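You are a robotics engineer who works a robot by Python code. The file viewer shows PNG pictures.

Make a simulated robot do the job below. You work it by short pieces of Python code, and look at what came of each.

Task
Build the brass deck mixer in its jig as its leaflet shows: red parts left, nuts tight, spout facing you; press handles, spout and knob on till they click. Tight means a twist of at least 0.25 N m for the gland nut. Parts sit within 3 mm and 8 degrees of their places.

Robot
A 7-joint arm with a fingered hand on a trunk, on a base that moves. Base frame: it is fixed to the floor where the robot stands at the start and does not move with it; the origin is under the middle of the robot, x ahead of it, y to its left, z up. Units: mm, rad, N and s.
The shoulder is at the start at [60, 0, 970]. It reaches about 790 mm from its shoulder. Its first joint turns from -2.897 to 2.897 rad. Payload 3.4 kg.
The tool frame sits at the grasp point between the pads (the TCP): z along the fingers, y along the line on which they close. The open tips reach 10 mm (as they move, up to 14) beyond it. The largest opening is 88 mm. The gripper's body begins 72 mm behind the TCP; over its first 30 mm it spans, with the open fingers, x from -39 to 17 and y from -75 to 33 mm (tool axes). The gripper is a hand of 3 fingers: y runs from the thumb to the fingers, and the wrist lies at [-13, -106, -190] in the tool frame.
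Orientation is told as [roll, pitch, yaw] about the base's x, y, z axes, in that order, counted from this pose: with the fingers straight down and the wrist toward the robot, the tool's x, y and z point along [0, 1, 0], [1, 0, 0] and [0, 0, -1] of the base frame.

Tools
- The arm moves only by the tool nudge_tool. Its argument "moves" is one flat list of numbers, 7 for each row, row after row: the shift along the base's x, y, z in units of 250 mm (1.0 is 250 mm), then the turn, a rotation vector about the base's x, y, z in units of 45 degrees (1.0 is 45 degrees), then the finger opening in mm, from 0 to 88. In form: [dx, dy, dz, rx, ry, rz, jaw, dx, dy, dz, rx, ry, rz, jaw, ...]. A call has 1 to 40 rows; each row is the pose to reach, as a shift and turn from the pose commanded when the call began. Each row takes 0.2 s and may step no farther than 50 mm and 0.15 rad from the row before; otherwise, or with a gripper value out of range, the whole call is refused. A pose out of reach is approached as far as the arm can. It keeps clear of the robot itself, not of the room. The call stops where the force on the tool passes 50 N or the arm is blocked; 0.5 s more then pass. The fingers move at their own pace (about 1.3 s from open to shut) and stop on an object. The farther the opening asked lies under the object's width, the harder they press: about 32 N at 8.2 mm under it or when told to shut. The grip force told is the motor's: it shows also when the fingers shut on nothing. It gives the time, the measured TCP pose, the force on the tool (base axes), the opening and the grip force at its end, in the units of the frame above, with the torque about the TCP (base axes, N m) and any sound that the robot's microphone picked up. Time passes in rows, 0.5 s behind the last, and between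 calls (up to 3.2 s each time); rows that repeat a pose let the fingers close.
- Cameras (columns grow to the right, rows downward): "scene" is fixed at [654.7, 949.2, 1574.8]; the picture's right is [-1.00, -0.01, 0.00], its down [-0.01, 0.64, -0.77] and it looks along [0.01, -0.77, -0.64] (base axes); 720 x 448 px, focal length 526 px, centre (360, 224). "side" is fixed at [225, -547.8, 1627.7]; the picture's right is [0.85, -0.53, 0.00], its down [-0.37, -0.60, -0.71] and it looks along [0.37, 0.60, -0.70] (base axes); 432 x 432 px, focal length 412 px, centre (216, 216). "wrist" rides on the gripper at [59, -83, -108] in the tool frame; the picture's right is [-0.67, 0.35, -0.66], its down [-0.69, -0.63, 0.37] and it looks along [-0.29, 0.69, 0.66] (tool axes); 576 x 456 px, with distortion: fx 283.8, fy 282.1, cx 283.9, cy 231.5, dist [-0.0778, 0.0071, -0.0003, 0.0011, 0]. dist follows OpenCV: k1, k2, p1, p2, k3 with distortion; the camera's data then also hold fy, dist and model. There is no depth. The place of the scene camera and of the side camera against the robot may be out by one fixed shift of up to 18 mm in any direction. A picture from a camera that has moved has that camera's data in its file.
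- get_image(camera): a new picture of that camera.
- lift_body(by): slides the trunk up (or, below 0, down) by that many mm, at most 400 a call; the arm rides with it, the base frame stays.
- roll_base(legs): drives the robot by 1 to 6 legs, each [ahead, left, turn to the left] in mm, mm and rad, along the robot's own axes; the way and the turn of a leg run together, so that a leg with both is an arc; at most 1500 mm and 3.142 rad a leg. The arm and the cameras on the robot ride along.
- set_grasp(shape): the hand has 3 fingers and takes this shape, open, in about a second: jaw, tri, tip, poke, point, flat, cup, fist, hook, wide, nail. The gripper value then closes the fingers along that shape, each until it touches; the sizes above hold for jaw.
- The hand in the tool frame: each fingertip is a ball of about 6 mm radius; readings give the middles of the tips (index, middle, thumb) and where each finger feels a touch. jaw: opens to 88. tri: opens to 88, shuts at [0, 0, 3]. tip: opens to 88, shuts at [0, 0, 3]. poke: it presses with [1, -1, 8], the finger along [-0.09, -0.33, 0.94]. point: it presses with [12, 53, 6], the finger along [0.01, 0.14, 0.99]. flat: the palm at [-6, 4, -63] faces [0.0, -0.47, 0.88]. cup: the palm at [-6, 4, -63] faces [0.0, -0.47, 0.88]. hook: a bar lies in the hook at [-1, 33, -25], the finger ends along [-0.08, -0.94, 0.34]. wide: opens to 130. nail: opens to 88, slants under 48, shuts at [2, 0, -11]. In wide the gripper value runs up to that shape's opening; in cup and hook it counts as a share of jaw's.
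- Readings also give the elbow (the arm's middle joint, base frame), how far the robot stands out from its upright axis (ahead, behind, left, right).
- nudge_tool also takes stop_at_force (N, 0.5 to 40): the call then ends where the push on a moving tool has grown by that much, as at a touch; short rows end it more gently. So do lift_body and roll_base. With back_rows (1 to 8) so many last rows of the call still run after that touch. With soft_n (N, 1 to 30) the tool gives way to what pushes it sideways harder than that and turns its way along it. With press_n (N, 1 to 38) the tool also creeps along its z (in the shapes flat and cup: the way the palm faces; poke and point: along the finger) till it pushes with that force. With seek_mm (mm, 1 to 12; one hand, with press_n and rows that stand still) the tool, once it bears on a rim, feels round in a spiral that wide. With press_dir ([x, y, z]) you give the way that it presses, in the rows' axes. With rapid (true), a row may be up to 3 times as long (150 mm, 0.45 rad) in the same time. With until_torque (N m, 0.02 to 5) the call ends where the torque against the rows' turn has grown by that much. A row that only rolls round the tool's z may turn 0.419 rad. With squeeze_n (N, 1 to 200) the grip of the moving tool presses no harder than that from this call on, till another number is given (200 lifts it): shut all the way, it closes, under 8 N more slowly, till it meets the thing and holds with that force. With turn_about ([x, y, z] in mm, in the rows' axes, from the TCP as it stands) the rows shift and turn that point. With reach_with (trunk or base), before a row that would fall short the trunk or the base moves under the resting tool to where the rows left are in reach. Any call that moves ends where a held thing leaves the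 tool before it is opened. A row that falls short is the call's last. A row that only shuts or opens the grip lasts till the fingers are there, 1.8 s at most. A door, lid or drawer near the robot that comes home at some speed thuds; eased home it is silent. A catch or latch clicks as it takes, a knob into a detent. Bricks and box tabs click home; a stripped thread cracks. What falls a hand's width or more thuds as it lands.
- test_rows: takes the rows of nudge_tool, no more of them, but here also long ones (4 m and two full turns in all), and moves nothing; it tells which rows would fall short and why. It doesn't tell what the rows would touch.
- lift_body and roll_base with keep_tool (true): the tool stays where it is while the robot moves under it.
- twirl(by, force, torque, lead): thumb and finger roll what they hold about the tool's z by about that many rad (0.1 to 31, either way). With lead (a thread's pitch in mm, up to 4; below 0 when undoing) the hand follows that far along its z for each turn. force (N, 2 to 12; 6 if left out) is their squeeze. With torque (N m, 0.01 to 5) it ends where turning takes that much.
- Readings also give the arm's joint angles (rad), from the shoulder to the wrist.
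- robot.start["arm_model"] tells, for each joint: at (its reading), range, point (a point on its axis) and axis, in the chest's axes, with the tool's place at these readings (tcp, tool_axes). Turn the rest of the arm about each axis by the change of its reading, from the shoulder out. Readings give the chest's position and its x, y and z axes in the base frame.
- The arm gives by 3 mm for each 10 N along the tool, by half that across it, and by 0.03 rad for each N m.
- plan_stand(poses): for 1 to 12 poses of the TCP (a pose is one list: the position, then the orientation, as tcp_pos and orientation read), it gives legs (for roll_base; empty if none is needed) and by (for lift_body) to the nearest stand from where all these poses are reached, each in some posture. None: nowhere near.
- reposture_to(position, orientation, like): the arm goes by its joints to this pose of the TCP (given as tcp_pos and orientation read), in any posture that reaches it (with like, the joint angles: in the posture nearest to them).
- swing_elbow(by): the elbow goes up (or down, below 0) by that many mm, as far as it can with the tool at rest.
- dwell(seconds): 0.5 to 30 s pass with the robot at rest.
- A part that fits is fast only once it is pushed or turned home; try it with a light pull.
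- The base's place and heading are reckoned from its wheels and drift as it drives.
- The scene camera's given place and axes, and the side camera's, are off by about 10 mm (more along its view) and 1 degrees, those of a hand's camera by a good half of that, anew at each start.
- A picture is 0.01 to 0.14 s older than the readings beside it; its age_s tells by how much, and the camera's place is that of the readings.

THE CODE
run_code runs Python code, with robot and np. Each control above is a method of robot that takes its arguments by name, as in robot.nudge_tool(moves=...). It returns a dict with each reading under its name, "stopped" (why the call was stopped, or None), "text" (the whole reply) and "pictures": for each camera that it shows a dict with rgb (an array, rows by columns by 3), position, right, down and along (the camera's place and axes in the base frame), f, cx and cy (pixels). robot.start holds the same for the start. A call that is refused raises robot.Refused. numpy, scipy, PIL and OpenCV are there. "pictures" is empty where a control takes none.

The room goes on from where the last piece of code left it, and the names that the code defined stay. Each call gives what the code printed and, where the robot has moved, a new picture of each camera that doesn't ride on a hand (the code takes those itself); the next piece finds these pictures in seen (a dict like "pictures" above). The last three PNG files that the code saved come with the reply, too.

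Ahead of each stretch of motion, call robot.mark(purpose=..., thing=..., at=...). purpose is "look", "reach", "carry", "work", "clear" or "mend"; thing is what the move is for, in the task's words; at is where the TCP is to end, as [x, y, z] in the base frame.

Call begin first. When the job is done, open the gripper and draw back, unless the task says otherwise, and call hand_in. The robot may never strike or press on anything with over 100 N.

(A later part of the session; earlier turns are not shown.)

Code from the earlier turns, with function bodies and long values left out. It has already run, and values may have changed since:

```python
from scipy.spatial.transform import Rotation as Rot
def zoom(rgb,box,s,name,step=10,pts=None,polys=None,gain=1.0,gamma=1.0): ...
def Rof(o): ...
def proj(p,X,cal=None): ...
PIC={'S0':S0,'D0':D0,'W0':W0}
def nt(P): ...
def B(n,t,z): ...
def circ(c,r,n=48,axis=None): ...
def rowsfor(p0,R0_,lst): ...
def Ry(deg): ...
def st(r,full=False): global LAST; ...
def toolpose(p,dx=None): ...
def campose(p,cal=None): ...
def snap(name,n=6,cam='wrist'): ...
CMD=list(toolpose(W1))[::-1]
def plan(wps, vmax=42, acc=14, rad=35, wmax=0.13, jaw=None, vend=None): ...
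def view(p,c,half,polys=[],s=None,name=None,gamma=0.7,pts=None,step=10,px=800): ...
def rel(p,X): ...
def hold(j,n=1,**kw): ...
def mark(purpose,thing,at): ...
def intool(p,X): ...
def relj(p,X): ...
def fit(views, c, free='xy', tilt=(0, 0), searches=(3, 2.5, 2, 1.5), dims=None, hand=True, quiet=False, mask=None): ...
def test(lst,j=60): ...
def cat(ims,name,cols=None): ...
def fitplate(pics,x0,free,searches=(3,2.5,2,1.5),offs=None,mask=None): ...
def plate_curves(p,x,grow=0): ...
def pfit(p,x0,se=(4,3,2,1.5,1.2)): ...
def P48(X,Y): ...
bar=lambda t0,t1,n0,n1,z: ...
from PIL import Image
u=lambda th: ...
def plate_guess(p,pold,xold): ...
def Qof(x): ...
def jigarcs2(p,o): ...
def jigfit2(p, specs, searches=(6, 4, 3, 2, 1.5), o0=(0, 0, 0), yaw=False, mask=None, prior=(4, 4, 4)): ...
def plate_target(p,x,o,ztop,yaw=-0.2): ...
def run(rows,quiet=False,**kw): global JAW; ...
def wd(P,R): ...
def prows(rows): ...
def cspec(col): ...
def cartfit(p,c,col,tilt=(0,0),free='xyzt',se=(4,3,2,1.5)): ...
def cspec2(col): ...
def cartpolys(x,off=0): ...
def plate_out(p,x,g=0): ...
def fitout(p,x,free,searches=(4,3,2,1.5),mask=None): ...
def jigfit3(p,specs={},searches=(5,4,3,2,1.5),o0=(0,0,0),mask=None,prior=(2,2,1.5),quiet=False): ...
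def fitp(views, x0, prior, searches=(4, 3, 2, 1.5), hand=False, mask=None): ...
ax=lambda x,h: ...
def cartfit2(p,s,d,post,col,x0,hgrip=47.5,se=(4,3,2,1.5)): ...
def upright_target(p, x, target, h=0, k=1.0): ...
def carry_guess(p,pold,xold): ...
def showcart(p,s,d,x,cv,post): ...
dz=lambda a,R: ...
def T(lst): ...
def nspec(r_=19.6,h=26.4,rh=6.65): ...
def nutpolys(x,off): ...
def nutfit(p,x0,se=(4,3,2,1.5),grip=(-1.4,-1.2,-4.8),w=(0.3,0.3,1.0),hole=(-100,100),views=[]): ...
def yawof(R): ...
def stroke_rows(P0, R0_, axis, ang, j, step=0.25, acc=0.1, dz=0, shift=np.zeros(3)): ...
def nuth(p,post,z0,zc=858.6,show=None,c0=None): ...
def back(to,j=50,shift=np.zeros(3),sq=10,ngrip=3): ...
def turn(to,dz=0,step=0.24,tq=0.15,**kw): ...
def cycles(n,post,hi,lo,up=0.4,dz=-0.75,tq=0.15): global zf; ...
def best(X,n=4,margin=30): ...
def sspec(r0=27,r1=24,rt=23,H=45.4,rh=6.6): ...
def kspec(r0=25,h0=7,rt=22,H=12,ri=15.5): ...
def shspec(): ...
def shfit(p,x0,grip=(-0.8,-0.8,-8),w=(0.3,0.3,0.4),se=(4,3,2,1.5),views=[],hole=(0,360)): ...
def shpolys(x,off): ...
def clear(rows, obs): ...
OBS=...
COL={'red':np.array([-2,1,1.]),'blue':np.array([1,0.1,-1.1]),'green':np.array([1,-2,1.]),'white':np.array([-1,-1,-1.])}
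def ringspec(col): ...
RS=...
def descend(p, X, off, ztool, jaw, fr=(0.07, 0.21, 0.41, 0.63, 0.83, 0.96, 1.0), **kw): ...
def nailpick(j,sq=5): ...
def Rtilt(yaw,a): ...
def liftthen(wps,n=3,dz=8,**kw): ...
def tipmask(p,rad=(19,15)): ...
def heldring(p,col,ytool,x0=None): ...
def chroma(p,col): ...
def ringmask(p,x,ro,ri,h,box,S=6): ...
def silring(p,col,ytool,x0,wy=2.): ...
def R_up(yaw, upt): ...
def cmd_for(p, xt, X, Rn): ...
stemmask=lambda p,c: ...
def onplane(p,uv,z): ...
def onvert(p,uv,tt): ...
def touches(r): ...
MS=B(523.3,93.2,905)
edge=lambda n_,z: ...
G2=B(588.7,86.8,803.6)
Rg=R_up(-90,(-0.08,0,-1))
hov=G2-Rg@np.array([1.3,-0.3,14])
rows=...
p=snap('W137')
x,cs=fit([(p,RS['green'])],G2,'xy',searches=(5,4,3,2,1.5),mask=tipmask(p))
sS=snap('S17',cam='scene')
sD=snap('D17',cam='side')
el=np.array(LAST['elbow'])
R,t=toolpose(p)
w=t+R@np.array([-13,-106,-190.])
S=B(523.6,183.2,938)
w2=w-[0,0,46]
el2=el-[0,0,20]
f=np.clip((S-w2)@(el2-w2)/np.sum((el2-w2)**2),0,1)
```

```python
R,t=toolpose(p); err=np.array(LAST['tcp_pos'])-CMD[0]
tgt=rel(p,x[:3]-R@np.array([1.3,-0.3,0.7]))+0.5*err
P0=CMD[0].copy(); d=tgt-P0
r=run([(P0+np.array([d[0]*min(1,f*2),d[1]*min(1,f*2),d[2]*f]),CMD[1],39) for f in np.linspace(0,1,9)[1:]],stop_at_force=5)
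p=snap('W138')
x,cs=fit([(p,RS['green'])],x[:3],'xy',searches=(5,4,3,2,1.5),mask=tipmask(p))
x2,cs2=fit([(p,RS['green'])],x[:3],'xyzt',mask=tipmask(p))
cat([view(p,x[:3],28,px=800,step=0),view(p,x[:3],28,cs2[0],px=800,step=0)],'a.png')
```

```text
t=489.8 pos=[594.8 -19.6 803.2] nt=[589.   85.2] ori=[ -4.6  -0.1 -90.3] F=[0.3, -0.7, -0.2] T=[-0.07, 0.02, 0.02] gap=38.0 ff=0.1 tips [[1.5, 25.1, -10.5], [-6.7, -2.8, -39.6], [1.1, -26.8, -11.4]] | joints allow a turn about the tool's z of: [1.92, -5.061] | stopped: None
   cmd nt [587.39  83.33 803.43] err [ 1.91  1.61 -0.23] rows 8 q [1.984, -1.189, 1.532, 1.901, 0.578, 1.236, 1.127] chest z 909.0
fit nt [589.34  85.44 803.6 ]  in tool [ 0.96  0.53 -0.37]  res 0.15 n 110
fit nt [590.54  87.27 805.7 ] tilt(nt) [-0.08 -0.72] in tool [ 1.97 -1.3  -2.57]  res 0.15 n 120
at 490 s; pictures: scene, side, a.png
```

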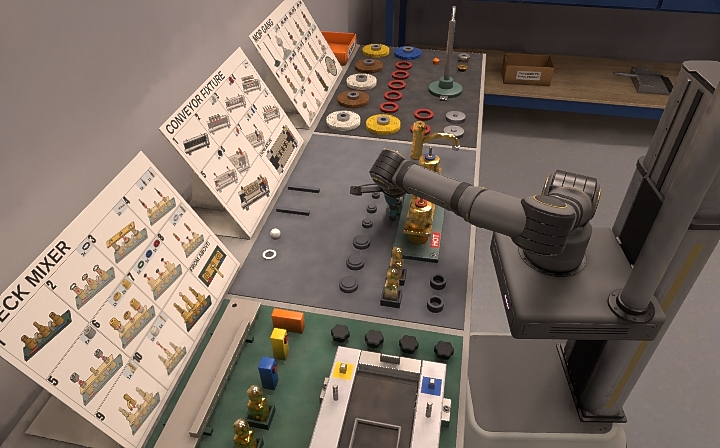

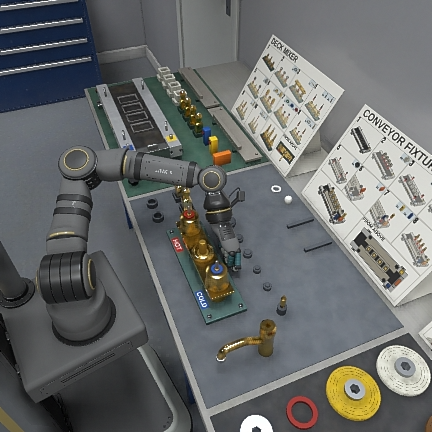

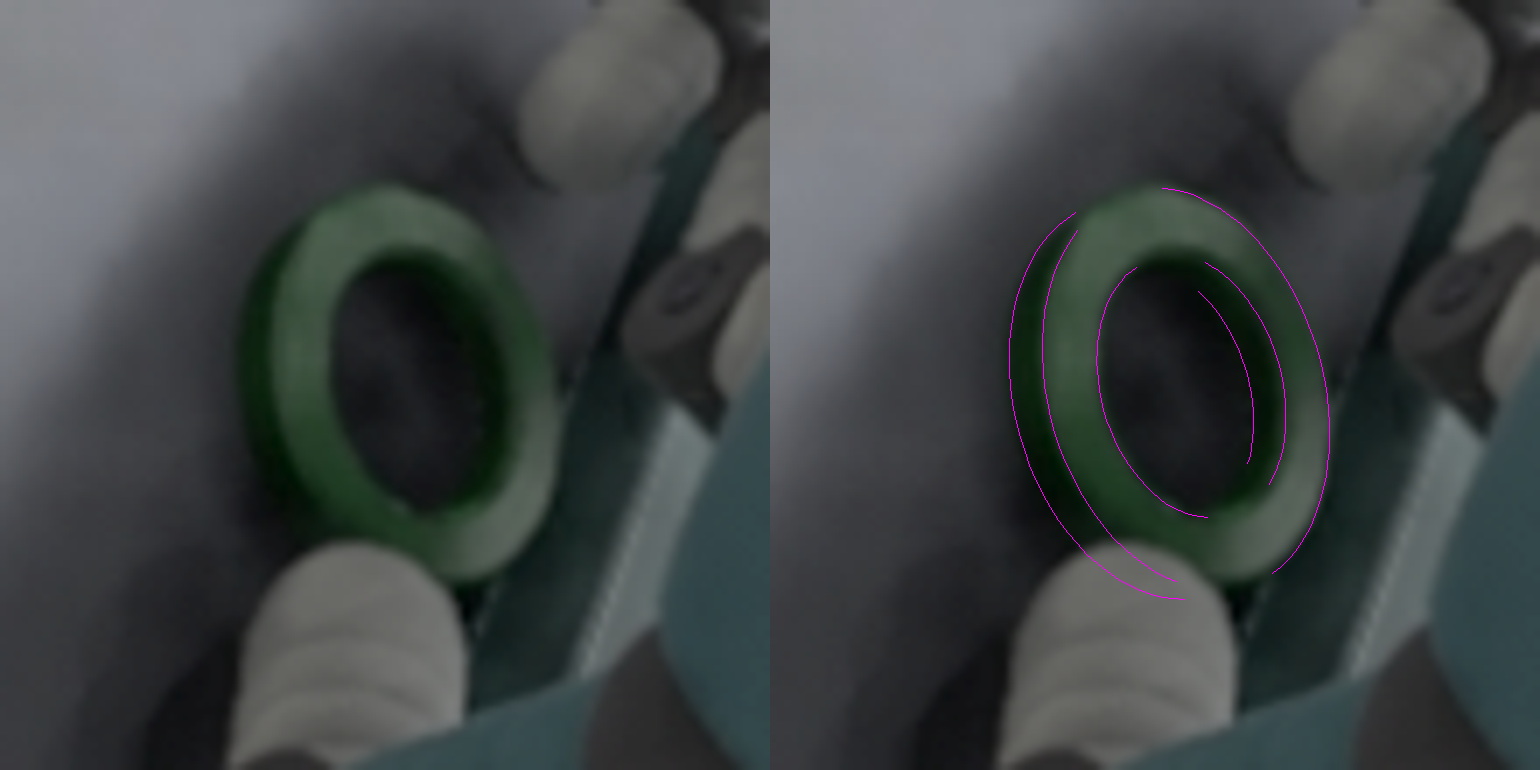

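```python
CMD[0]=CMD[0]+0.5*(np.array(LAST['tcp_pos'])-CMD[0])*[1,1,0]
r=hold(39,6,press_n=3)
p=snap('W139'); x,cs=fit([(p,RS['green'])],x[:3],'xyz',searches=(4,3,2,1.5),mask=tipmask(p))
e=intool(p,x[:3]); ims=[view(p,x[:3],28,cs[0],px=600,step=0)]
if abs(e[0]-1.5)<1.5 and e[2]<-4:
    r=hold(0,1,press_n=3,squeeze_n=5)
    p=snap('W140'); x,cs=fit([(p,RS['green'])],x[:3],'xyzt',searches=(4,3,2,1.5),mask=tipmask(p)); ims.append(view(p,x[:3],28,cs[0],px=600,step=0))
    P0=CMD[0].copy()
    r=run([(P0+B(0.6*i,0,8*i),CMD[1],0) for i in (1,2,3)])
    p0=p; p=snap('W141'); x,cs=fit([(p,RS['green'])],carry_guess(p,p0,x)[:3],'xyzt',searches=(5,4,3,2,1.5),mask=tipmask(p)); ims.append(view(p,x[:3],28,cs[0],px=600,step=0))
cat(ims,'a.png')
```

```text
t=491.1 pos=[593.3 -19.  798.7] nt=[587.4  85.6] ori=[ -4.5  -0.2 -90.3] F=[-0.5, 0.0, 3.7] T=[-0.11, -0.01, -0.03] gap=38.1 ff=0.0 tips [[0.8, 24.6, -11.3], [-6.7, -2.8, -39.6], [1.1, -26.8, -11.4]] | mean force: [-0.04, -0.06, 1.0] ; touch: [[3.7, 21.7, -3.8], -, -] ; joints allow a turn about the tool's z of: [1.92, -5.061] | stopped: None
   cmd nt [587.4   85.57 798.7 ] err [0. 0. 0.] rows 6 q [1.983, -1.194, 1.541, 1.909, 0.583, 1.225, 1.131] chest z 909.1
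fit nt [588.8  86.  803.9]  in tool [ 1.25  0.02 -4.96]  res 0.16 n 109
t=492.1 pos=[594.1 -19.5 798.8] nt=[588.3  85.2] ori=[ -4.6  -0.2 -90.3] F=[-1.0, -1.4, 3.8] T=[-0.06, -0.03, -0.03] gap=26.8 ff=2.9 tips [[1.8, 18.1, -10.9], [-6.7, -2.8, -39.6], [0.8, -19.8, -11.8]] | touch: [[4.2, 15.3, -5.1], -, [2.2, -15.2, -8.4]] ; joints allow a turn about the tool's z of: [1.92, -5.061] | stopped: None
   cmd nt [588.28  85.22 798.8 ] err [0. 0. 0.] rows 1 q [1.984, -1.194, 1.541, 1.909, 0.583, 1.223, 1.131] chest z 909.0
fit nt [590.76  88.68 806.84] tilt(nt) [ 1.05 -2.68] in tool [ 3.25 -3.14 -9.01]  res 0.13 n 88
t=493.2 pos=[596.9 -18.8 822.1] nt=[590.9  86.4] ori=[ -4.6  -0.1 -90.3] F=[-0.2, 0.7, -0.1] T=[-0.01, -0.01, 0.0] gap=22.8 ff=5.1 tips [[2.7, 17.6, -10.1], [-7.0, -3.0, -47.0], [1.4, -19.4, -11.2]] | touch: [[0.9, 13.9, -6.7], -, [0.5, -15.4, -7.3]] ; joints allow a turn about the tool's z of: [1.745, -5.061] | stopped: None
   cmd nt [590.08  85.22 822.8 ] err [ 1.03  1.02 -0.7 ] rows 3 q [1.986, -1.166, 1.497, 1.873, 0.548, 1.271, 1.117] chest z 909.0
fit nt [593.43  89.15 828.1 ] tilt(nt) [ 4.72 -3.18] in tool [ 3.16 -2.73 -6.97]  res 0.26 n 103
at 493 s; pictures: scene, side, a.png
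```

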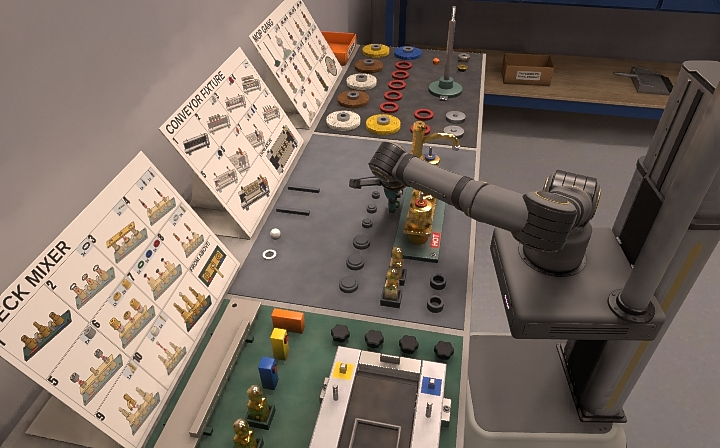

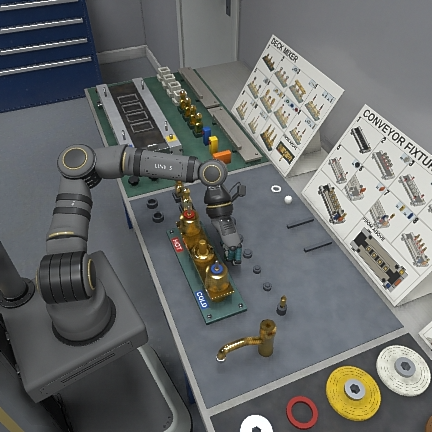

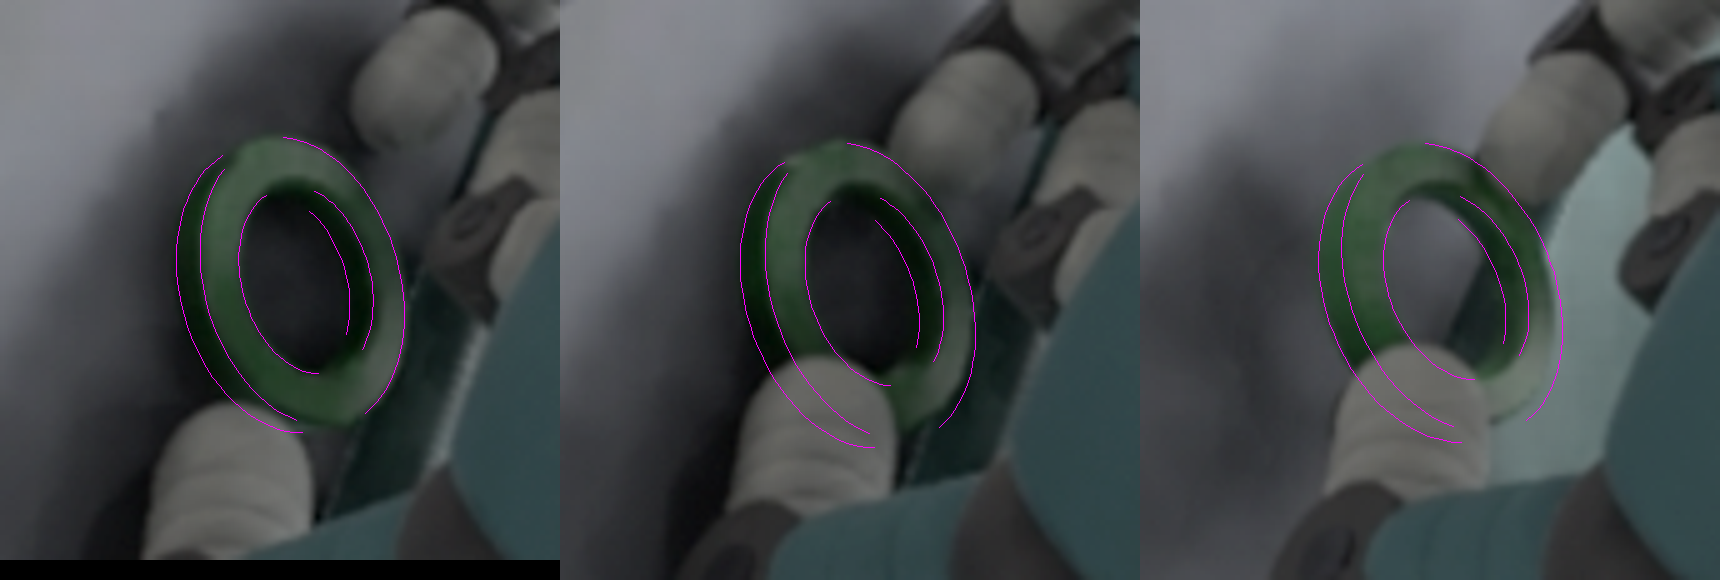

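```python
off=np.array([1.5,-0.8,-4.5]); Rm=R_up(-90,(-0.04,0,-1))
tgt=MS+[0,0,10]-Rm@off
rows=plan([(B(588,87,922),Rm,45),(tgt+B(14,-1,9),Rm,10),(tgt,Rm)],vmax=24,acc=6)
prows(rows); clear(rows,{k:OBS[k] for k in ['hotstem','hotsh','coldstem','coldsh']})
mark('carry','green ring',MS+[0,0,-20])
r=run(rows)
p=snap('W142')
tc=touches(r)
if len(tc)>=2:
    ym=np.mean([t_[1] for t_ in tc]); print(ym)
    R,t=toolpose(p); rv=np.cross([0,0,1],-R[:,2])
    xs,cs,Cc=silring(p,'green',ym,np.array(list(t+R@off)+list(rv[:2])))
    x,cs=fitp([(p,RS['green'])],xs,lambda y:np.array([(intool(p,ax(y,3))[1]-ym)*2]),searches=(3,2,1.5),hand=True,mask=tipmask(p))
    jigfit3(p,{}); print(nt(p['post']['mid']))
    cat([Image.fromarray(p['rgb']),view(p,x[:3]-[0,0,14],40,cs[0]+[circ(p['post']['mid']+[0,0,z],r_) for r_,z in ((6.87,905),(9,902),(9,869.7),(14.7,869.7))],px=900,step=0)],'a.png')
```

```text
[590.   85.3 828.4] yaw -90.0 j 0 wd 381
[589.7  85.5 840. ] yaw -90.0 j 0 wd 380
[589.4  85.8 857.1] yaw -90.0 j 0 wd 378
[588.9  86.2 878.5] yaw -90.0 j 0 wd 377
[586.   86.8 900.1] yaw -90.0 j 0 wd 372
[574.4  88.1 917.8] yaw -90.0 j 0 wd 360
[553.7  89.9 920.4] yaw -90.0 j 0 wd 340
[536.8  91.3 918.6] yaw -90.0 j 0 wd 324
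[526.3  92.1 913.6] yaw -90.0 j 0 wd 315
[521.6  92.4 910.6] yaw -90.0 j 0 wd 310
   clearance hotstem 30 (9, array([ -2., -57., -22.]))
   clearance hotsh 16 (0, array([-39., -75., -72.]))
   clearance coldstem 23 (6, array([-24.,  62., -22.]))
   clearance coldsh 24 (6, array([-24.,  40.,  10.]))
t=496.0 pos=[531.8   1.2 909.8] nt=[523.3  94.6] ori=[ -2.3   0.1 -90.2] F=[0.2, -0.8, 0.4] T=[0.05, 0.03, 0.02] gap=22.8 ff=5.4 tips [[2.7, 17.6, -10.1], [-7.0, -3.0, -47.0], [1.4, -19.4, -11.2]] | touch: [[0.7, 14.1, -5.4], -, [0.3, -15.4, -5.5]] ; joints allow a turn about the tool's z of: [1.745, -0.698] | stopped: None
   cmd nt [521.62  92.4  910.56] err [ 2.06  1.92 -0.76] rows 10 q [1.703, -1.108, 1.15, 2.007, 0.4, 1.412, 1.03] chest z 909.0
-0.6500000000000004
sil cost [np.float64(409.9), np.float64(410.3), np.float64(415.8), np.float64(418.7), np.float64(424.2)] nt [520.29  93.97 908.79] tilt(nt) [-7.28  9.84] bottom in tool [-2.39  0.61  0.5 ] top [-2.9   0.09 -2.41] axis in tool [-0.17 -0.17 -0.97]
fitp nt [522.57  95.27 913.55] tilt(nt) [-10.11  -1.68] in tool [-0.32 -0.71 -4.35] res 0.23 n 60 prior [0.05]
jig offset nt [-0.94 -7.27 -4.82] yaw 0.30 res 0.19 n 66 tool rel. jig [523.64 101.83 914.01] cmd [521.62  92.4  910.56]
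[522.34  85.91  -4.82]
at 496 s; pictures: scene, side, a.png
```

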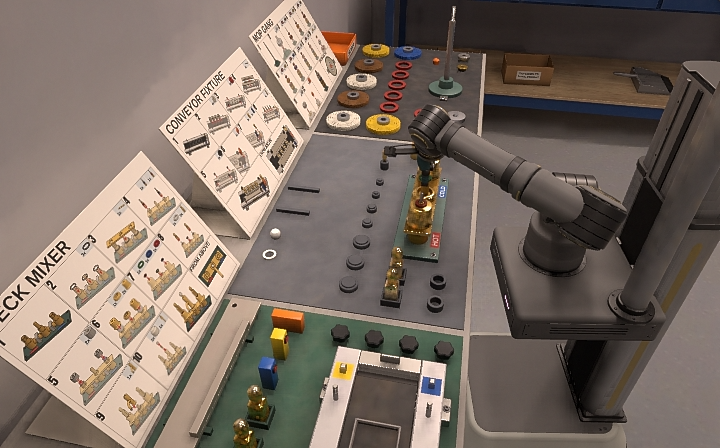

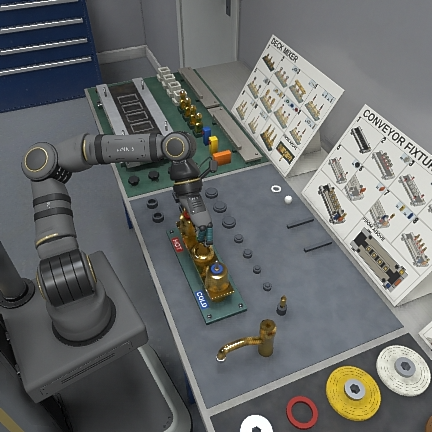

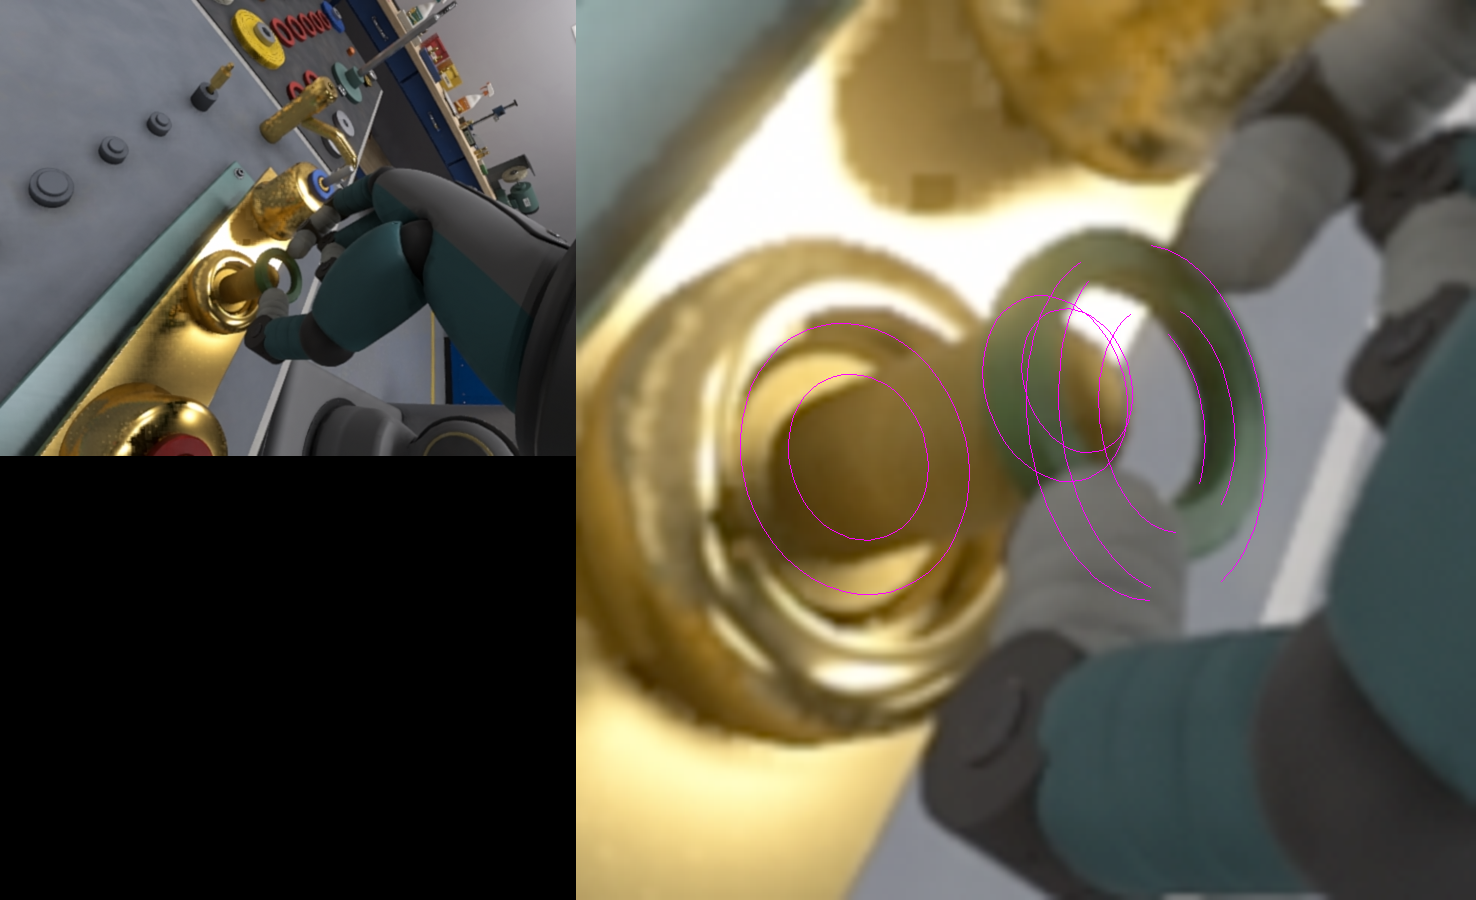

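```python
p=PIC['W142']; R,t=toolpose(p)
spg=[(14.7,3,95,265,0),(14.7,0,-110,60,0),(9.42,3,-100,60,0),(9.42,0,130,230,0)]
ims=[]
for x0_ in (1.5,3):
    c=t+R@np.array([x0_,-0.7,-3.5]); 
    x,cs=fitp([(p,spg)],list(c)+[0,0],lambda y:np.array([(intool(p,ax(y,1.5))[1]+0.7)*2]),searches=(4,3,2,1.5),hand=True,mask=tipmask(p))
    print(R.T@Rot.from_rotvec([x[3],x[4],0]).apply([0,0,1]))
SPG=[(9,869.7,-70,70,1),('L',9,872,9,884,1,0),('L',9,872,9,884,-1,0)]
rm=lambda uv:(np.linalg.norm(uv-proj(p,x[:3]),axis=1)<24)|tipmask(p)(uv)
xs,cs2=fit([(p,SPG)],B(523.3,93.2,0),'xy',searches=(4,3,2,1.5),mask=rm)
cat([view(p,x[:3]-[0,0,12],32,cs[0]+cs2[0]+[circ(xs[:3]+[0,0,z],r_) for r_,z in ((6.87,905),(9,902))],px=900,step=0),view(p,x[:3]-[0,0,12],32,px=900,step=0)],'a.png')
```

```text
fitp nt [525.17  95.25 913.51] tilt(nt) [ 0.86 -1.14] in tool [ 2.28 -0.7  -4.42] res 0.14 n 104 prior [0.05]
[-0.03  0.02 -1.  ]
fitp nt [525.17  95.25 913.52] tilt(nt) [ 0.93 -1.25] in tool [ 2.28 -0.7  -4.43] res 0.15 n 105 prior [0.06]
[-0.03  0.02 -1.  ]
fit nt [524.73  92.14   0.  ]  in tool [ 40.02   4.05 908.31]  res 0.23 n 53
at 496 s; pictures: a.png
```

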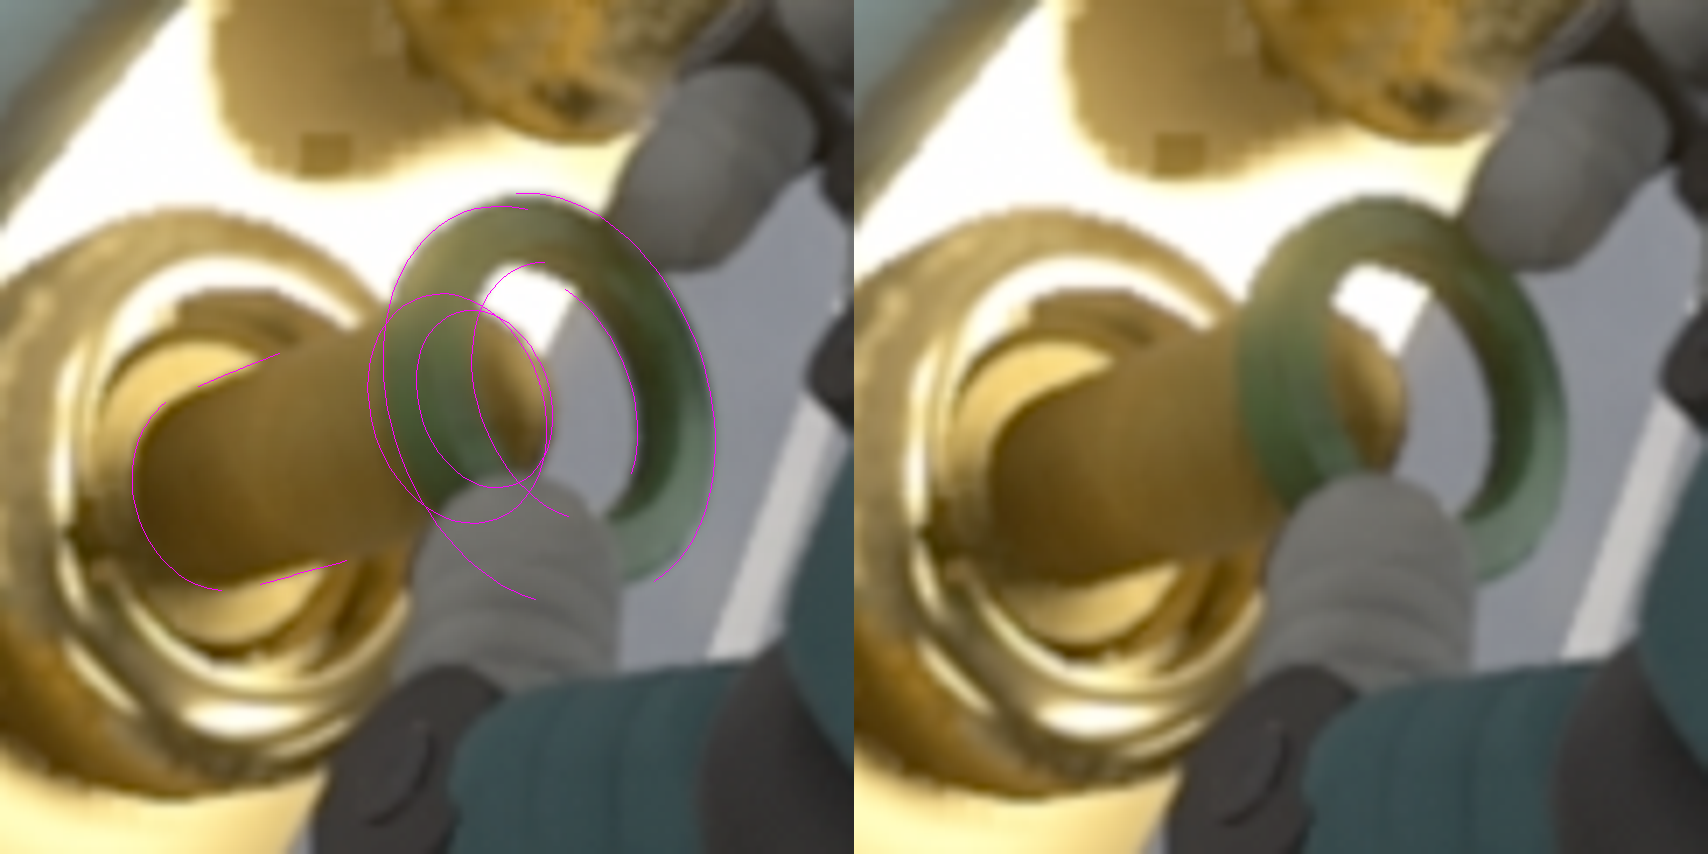

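```python
SPm=xs[:3].copy()
d=(SPm-x[:3])*[1,1,0]; P0=CMD[0].copy()
rows=[(P0+d*f-[0,0,z],CMD[1],0) for f,z in ((0.6,1),(1,3),(1,6),(1,9),(1,12),(1,15.5),(1,19),(1,22))]
r=run(rows,stop_at_force=2)
p0=p; x0=x.copy(); p=snap('W143')
SPT2=[(6.87,905,-180,180,0),('L',9,896,9,902,1,0),('L',9,896,9,902,-1,0)]
xs,cs2=fit([(p,SPT2)],SPm,'xy',searches=(3,2,1.5),mask=tipmask(p))
m1=tipmask(p); sm=lambda uv:m1(uv)|(np.min(np.linalg.norm(uv[:,None]-proj(p,np.array([xs[:3]+[0,0,z] for z in np.arange(895,903,1.)]))[None],axis=-1),1)<16)
x,cs=fitp([(p,spg)],carry_guess(p,p0,x0),lambda y:np.array([(intool(p,ax(y,1.5))[1]+0.7)*2]),searches=(3,2,1.5),hand=True,mask=sm)
cat([view(p,x[:3],32,cs[0]+cs2[0],px=900,step=0),view(p,x[:3],32,px=900,step=0)],'a.png')
```

```text
t=498.1 pos=[527.9  -3.1 895.4] nt=[520.2  89.7] ori=[ -2.3   0.1 -90.2] F=[0.9, 0.3, 0.5] T=[-0.01, 0.02, 0.01] gap=23.9 ff=4.8 tips [[2.3, 16.5, -11.7], [-7.0, -3.0, -47.0], [0.7, -19.3, -11.0]] | touch: [[3.0, 13.2, -7.2], -, [0.8, -14.4, -6.6]] ; joints allow a turn about the tool's z of: [1.745, -0.698] ; stopped in row 8: the force on the tool changed by as much as was asked; the commanded pose now lies on the row's line, as far along as the tool got | stopped: stopped in row 8: the force on the tool changed by as much as was asked; the commanded pose now lies on the row's line, as far along as the tool got
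   cmd nt [520.23  89.73 895.4 ] err [0. 0. 0.] rows 8 q [1.691, -1.115, 1.173, 2.056, 0.412, 1.37, 1.038] chest z 908.9
fit nt [524.86  92.55   0.  ]  in tool [ 42.43  -1.63 894.12]  res 0.25 n 56
fitp nt [523.22  90.12 899.1 ] tilt(nt) [-13.2    4.07] in tool [ 3.33 -0.54 -4.13] res 0.16 n 45 prior [0.11]
at 498 s; pictures: scene, side, a.png
```

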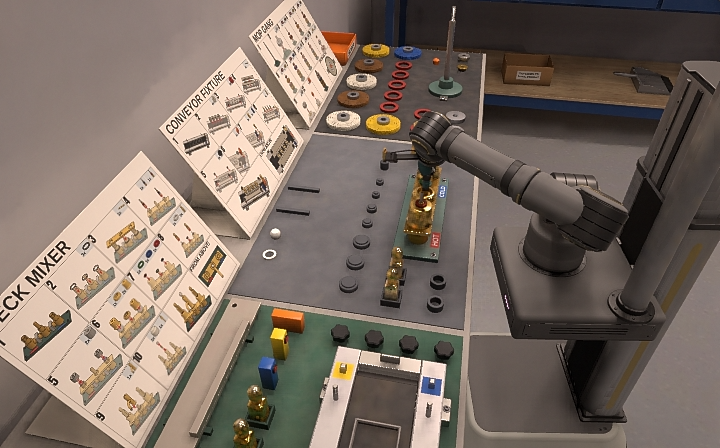

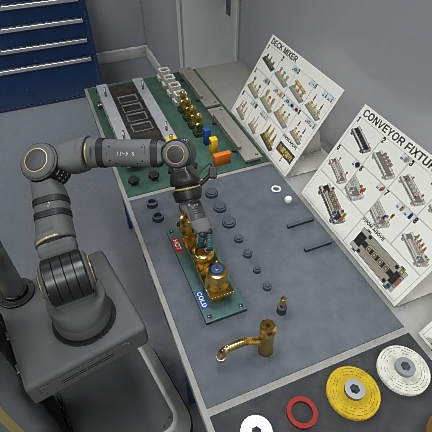

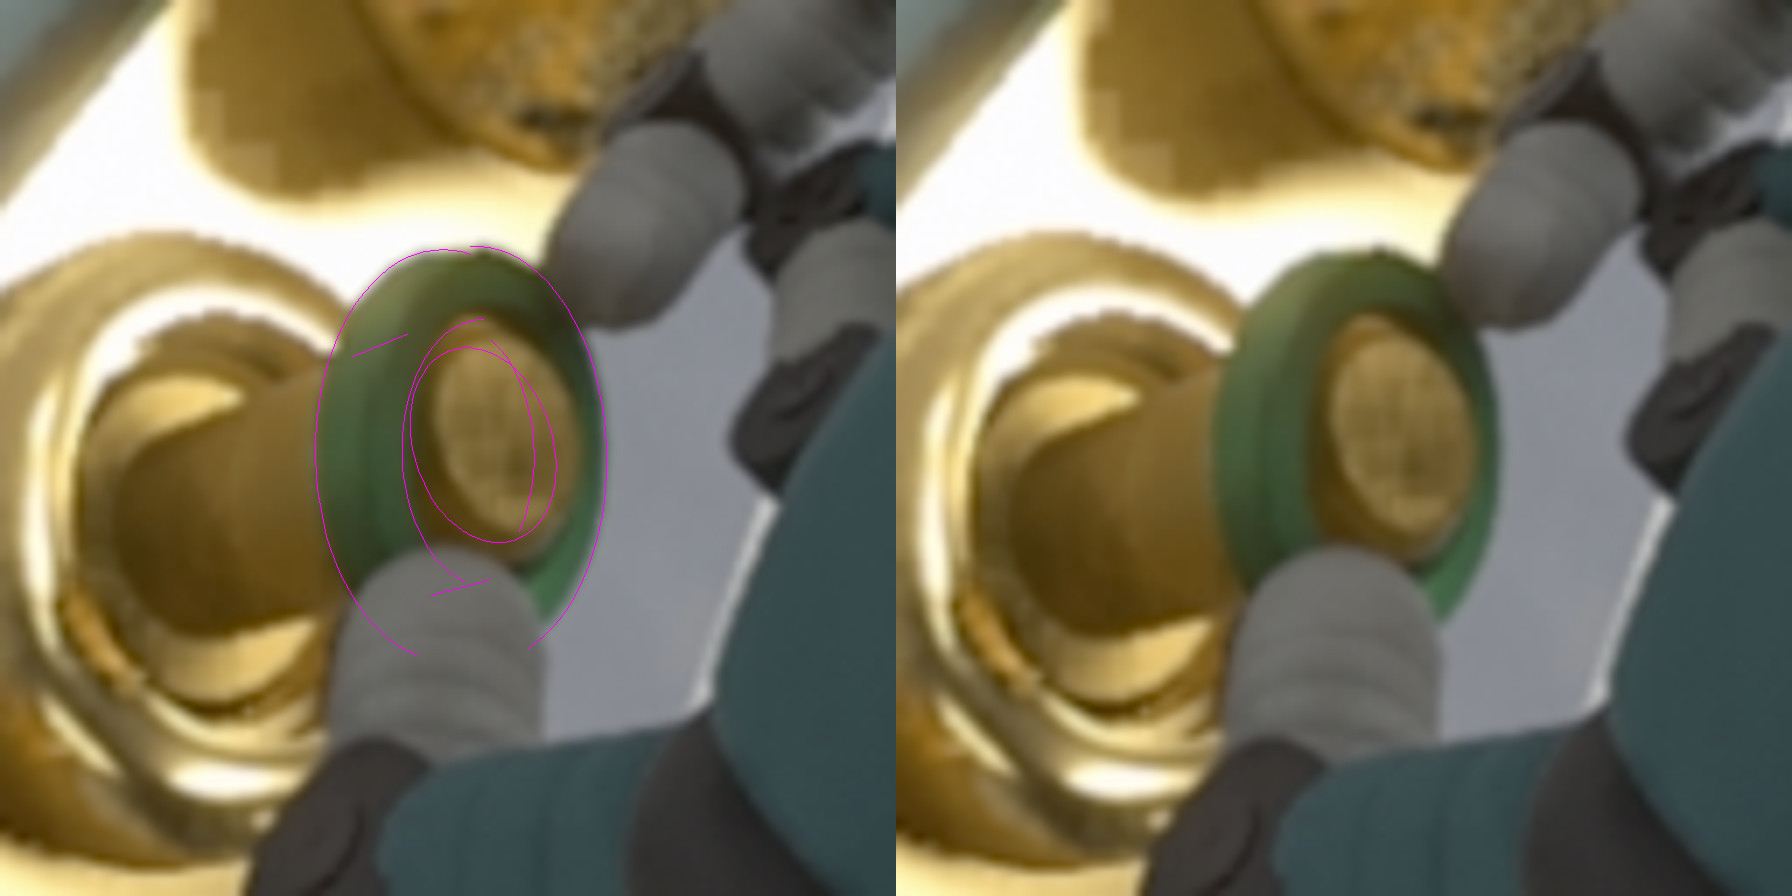

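```python
P0=CMD[0].copy()
r=run([(P0+B(0.2,0.3,2.2),CMD[1],0)])
p0=p; x0=x.copy(); p=snap('W144')
xs,cs2=fit([(p,[(6.87,905,-180,180,-1)])],B(523.3,91,0),'xy',searches=(4,3,2,1.5),mask=tipmask(p))
m1=tipmask(p); sm=lambda uv:m1(uv)|(np.min(np.linalg.norm(uv[:,None]-proj(p,np.array([xs[:3]+[0,0,z] for z in np.arange(900,903,1.)]))[None],axis=-1),1)<16)
x,cs=fitp([(p,spg[:3])],carry_guess(p,p0,x0),lambda y:np.array([(intool(p,ax(y,1.5))[1]+0.7)*2]),searches=(4,3,2,1.5),hand=True,mask=sm)
cat([view(p,x[:3],32,cs[0]+cs2[0],px=900,step=0),view(p,x[:3],32,px=900,step=0)],'a.png')
```

```text
t=499.0 pos=[528.7  -2.8 897.7] nt=[521.   90.2] ori=[ -2.3   0.1 -90.2] F=[1.8, -0.7, 0.3] T=[-0.01, -0.01, -0.02] gap=21.8 ff=5.2 tips [[1.6, 15.9, -10.7], [-7.0, -3.0, -47.0], [0.7, -19.3, -11.0]] | touch: [[1.3, 12.6, -5.7], -, [0.1, -14.6, -5.1]] ; joints allow a turn about the tool's z of: [1.745, -0.698] | stopped: None
   cmd nt [520.43  90.03 897.6 ] err [0.55 0.04 0.1 ] rows 1 q [1.693, -1.112, 1.171, 2.047, 0.408, 1.375, 1.038] chest z 909.0
fit nt [523.73  91.43   0.  ]  in tool [ 41.95   0.44 896.06]  res 0.23 n 75
fitp nt [523.1   91.3  901.02] tilt(nt) [-5.85 -3.88] in tool [ 2.62 -0.79 -4.09] res 0.22 n 53 prior [0.01]
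at 499 s; pictures: scene, side, a.png
```

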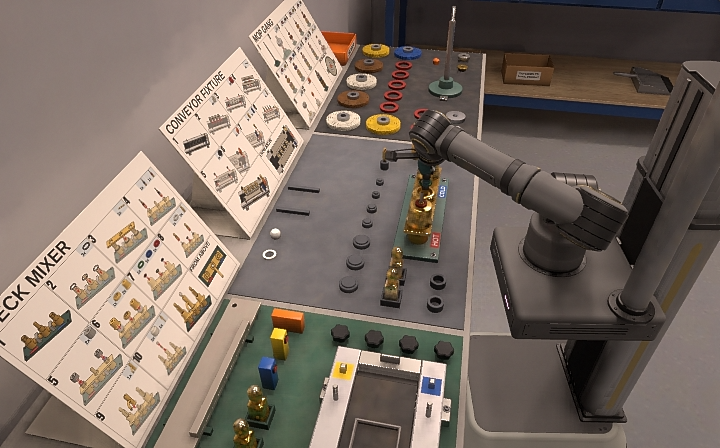

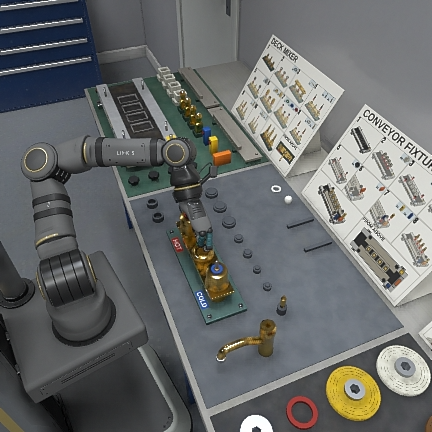

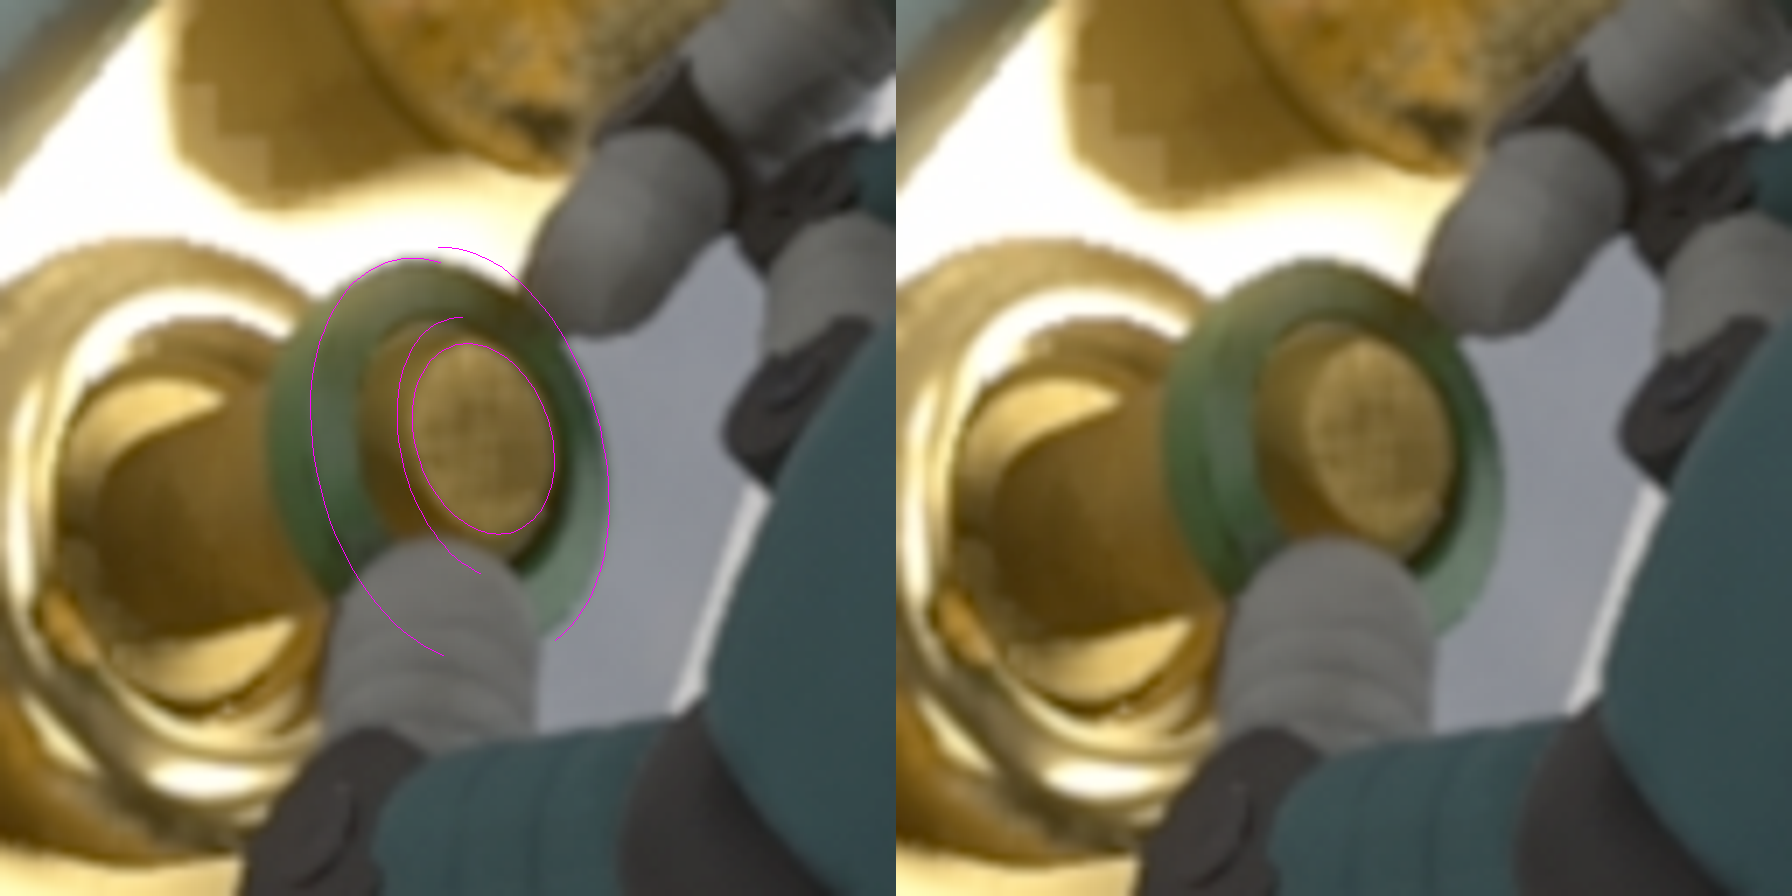

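```python
r=hold(39,1)
p=snap('W145'); sS=snap('S18',cam='scene'); sD=snap('D18',cam='side')
c=B(523.5,91.8,885)
cat([view(p,c,35,px=900,step=0),view(sD,c,50,px=800,step=0)],'a.png')
```

```text
t=500.2 pos=[528.2  -2.7 897.7] nt=[520.5  90.2] ori=[ -2.3   0.1 -90.2] F=[0.1, -1.1, -0.1] T=[0.04, -0.02, 0.02] gap=38.7 ff=0.0 tips [[0.3, 25.3, -9.7], [-7.1, -3.0, -40.4], [0.8, -27.2, -11.1]] | mean force: [0.22, -0.22, -0.14] ; joints allow a turn about the tool's z of: [1.745, -0.698] | stopped: None
   cmd nt [520.43  90.03 897.6 ] err [0.05 0.14 0.1 ] rows 1 q [1.693, -1.114, 1.169, 2.049, 0.408, 1.375, 1.038] chest z 909.0
at 500 s; pictures: scene, side, a.png
```

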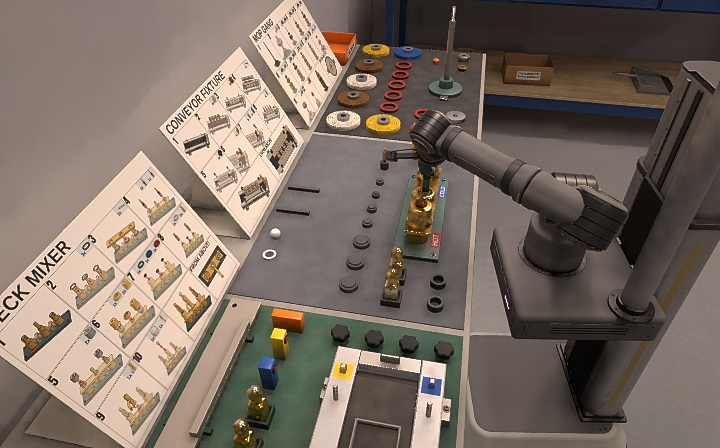

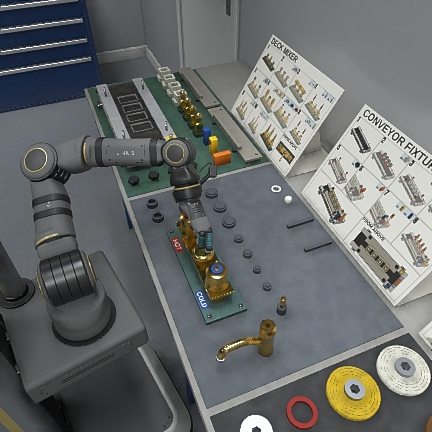

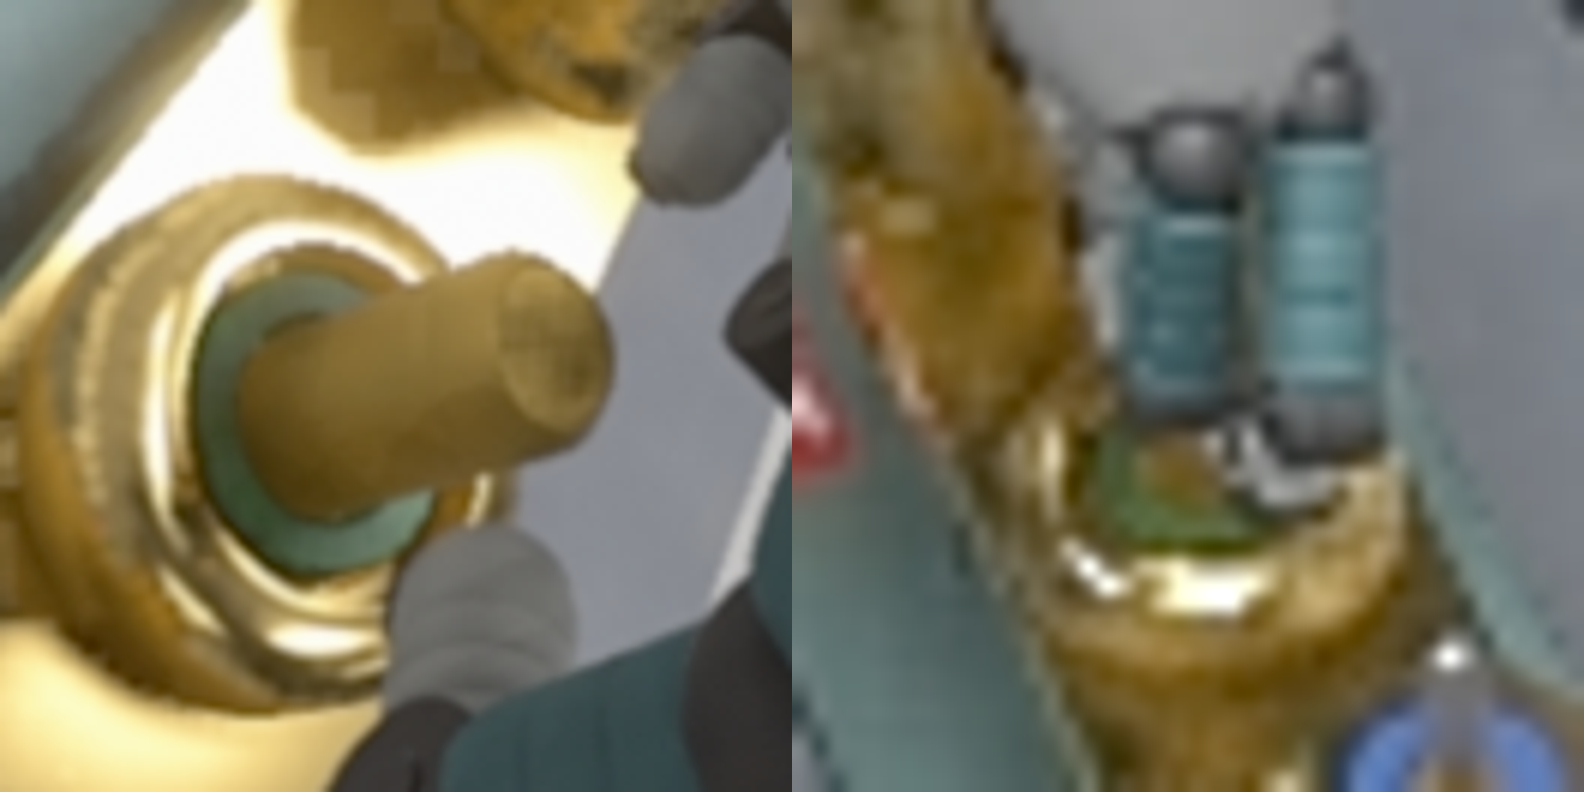

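```python
xs,cs2=fit([(p,[(6.87,905,-180,180,-1)])],B(523.6,91.5,0),'xy',searches=(4,3,2,1.5),mask=tipmask(p))
sm=lambda uv:tipmask(p)(uv)|(np.min(np.linalg.norm(uv[:,None]-proj(p,np.array([xs[:3]+[0,0,z] for z in np.arange(876,903,1.)]))[None],axis=-1),1)<15)
xg,cg=fit([(p,[(14.7,0,-120,120,tuple(COL['green'])),(9.42,0,-80,80,tuple(-COL['green']))])],xs[:3]+[0,0,872.6],'zt',mask=sm)
view(p,xg[:3],30,cg[0]+cs2[0],px=700,step=0,name='a.png')
WR=B(831.0,287.8,803.6); Rw=Ry(17)
hov=WR-Rw@np.array([1.3,-0.5,0])+[0,0,12]
P0=CMD[0].copy()
rows=plan([(P0+B(4,0,32),R_up(-88,(-0.03,0,-1)),14),(B(620,130,935),Ry(-52),50),(B(760,235,885),Ry(2),50),(hov+B(-8,-5,22),Rw,18),(hov,Rw)],jaw=39,wmax=0.14)
prows(rows); clear(rows,{k:OBS[k] for k in ['hotstem','hotsh','coldstem','coldsh','h2']})
print(robot.test_rows(moves=rowsfor(CMD[0],CMD[1],rows+[(hov-[0,0,17],Rw,39)]))['text'].split('\nfingertips')[0])
```

```text
fit nt [523.6   91.52   0.  ]  in tool [ 42.28   0.29 896.  ]  res 0.17 n 38
fit nt [523.6   91.52 869.4 ] tilt(nt) [ -0.56 -17.35] in tool [ 4.93 -1.   27.41]  res 0.14 n 21
[521.7  90.  907.7] yaw -89.4 j 39 wd 308
[529.8  92.4 928.3] yaw -87.7 j 39 wd 312
[544.3  98.4 930.7] yaw -80.5 j 39 wd 314
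[564.8 106.9 931.9] yaw -72.8 j 39 wd 320
[585.5 115.8 932.8] yaw -65.1 j 39 wd 327
[607.5 126.6 932. ] yaw -57.4 j 39 wd 337
[629.  138.9 929.2] yaw -49.6 j 39 wd 347
[646.6 150.3 925. ] yaw -41.9 j 39 wd 355
[666.2 164.6 918.5] yaw -34.2 j 39 wd 367
[686.2 179.6 911.4] yaw -26.5 j 39 wd 382
[706.2 194.6 904.2] yaw -18.8 j 39 wd 397
[726.1 209.6 897.1] yaw -11.0 j 39 wd 415
[743.1 222.3 890. ] yaw -3.3 j 39 wd 431
[762.8 236.9 880.1] yaw 3.6 j 39 wd 452
[791.7 258.2 861.5] yaw 9.5 j 39 wd 485
[816.6 276.3 842.4] yaw 15.8 j 39 wd 514
[828.3 284.5 824.9] yaw 17.0 j 39 wd 528
[831.9 286.7 815.6] yaw 17.0 j 39 wd 532
   clearance hotstem 30 (3, array([-24., -57., -22.]))
   clearance hotsh 25 (0, array([ -2., -57., -22.]))
   clearance coldstem 21 (0, array([ -2.,  62., -30.]))
   clearance coldsh 22 (0, array([ -2.,  62., -22.]))
   clearance h2 112 (9, array([ 20., -57., -22.]))
every row is in reach
at 500 s; pictures: scene, side, a.png
```

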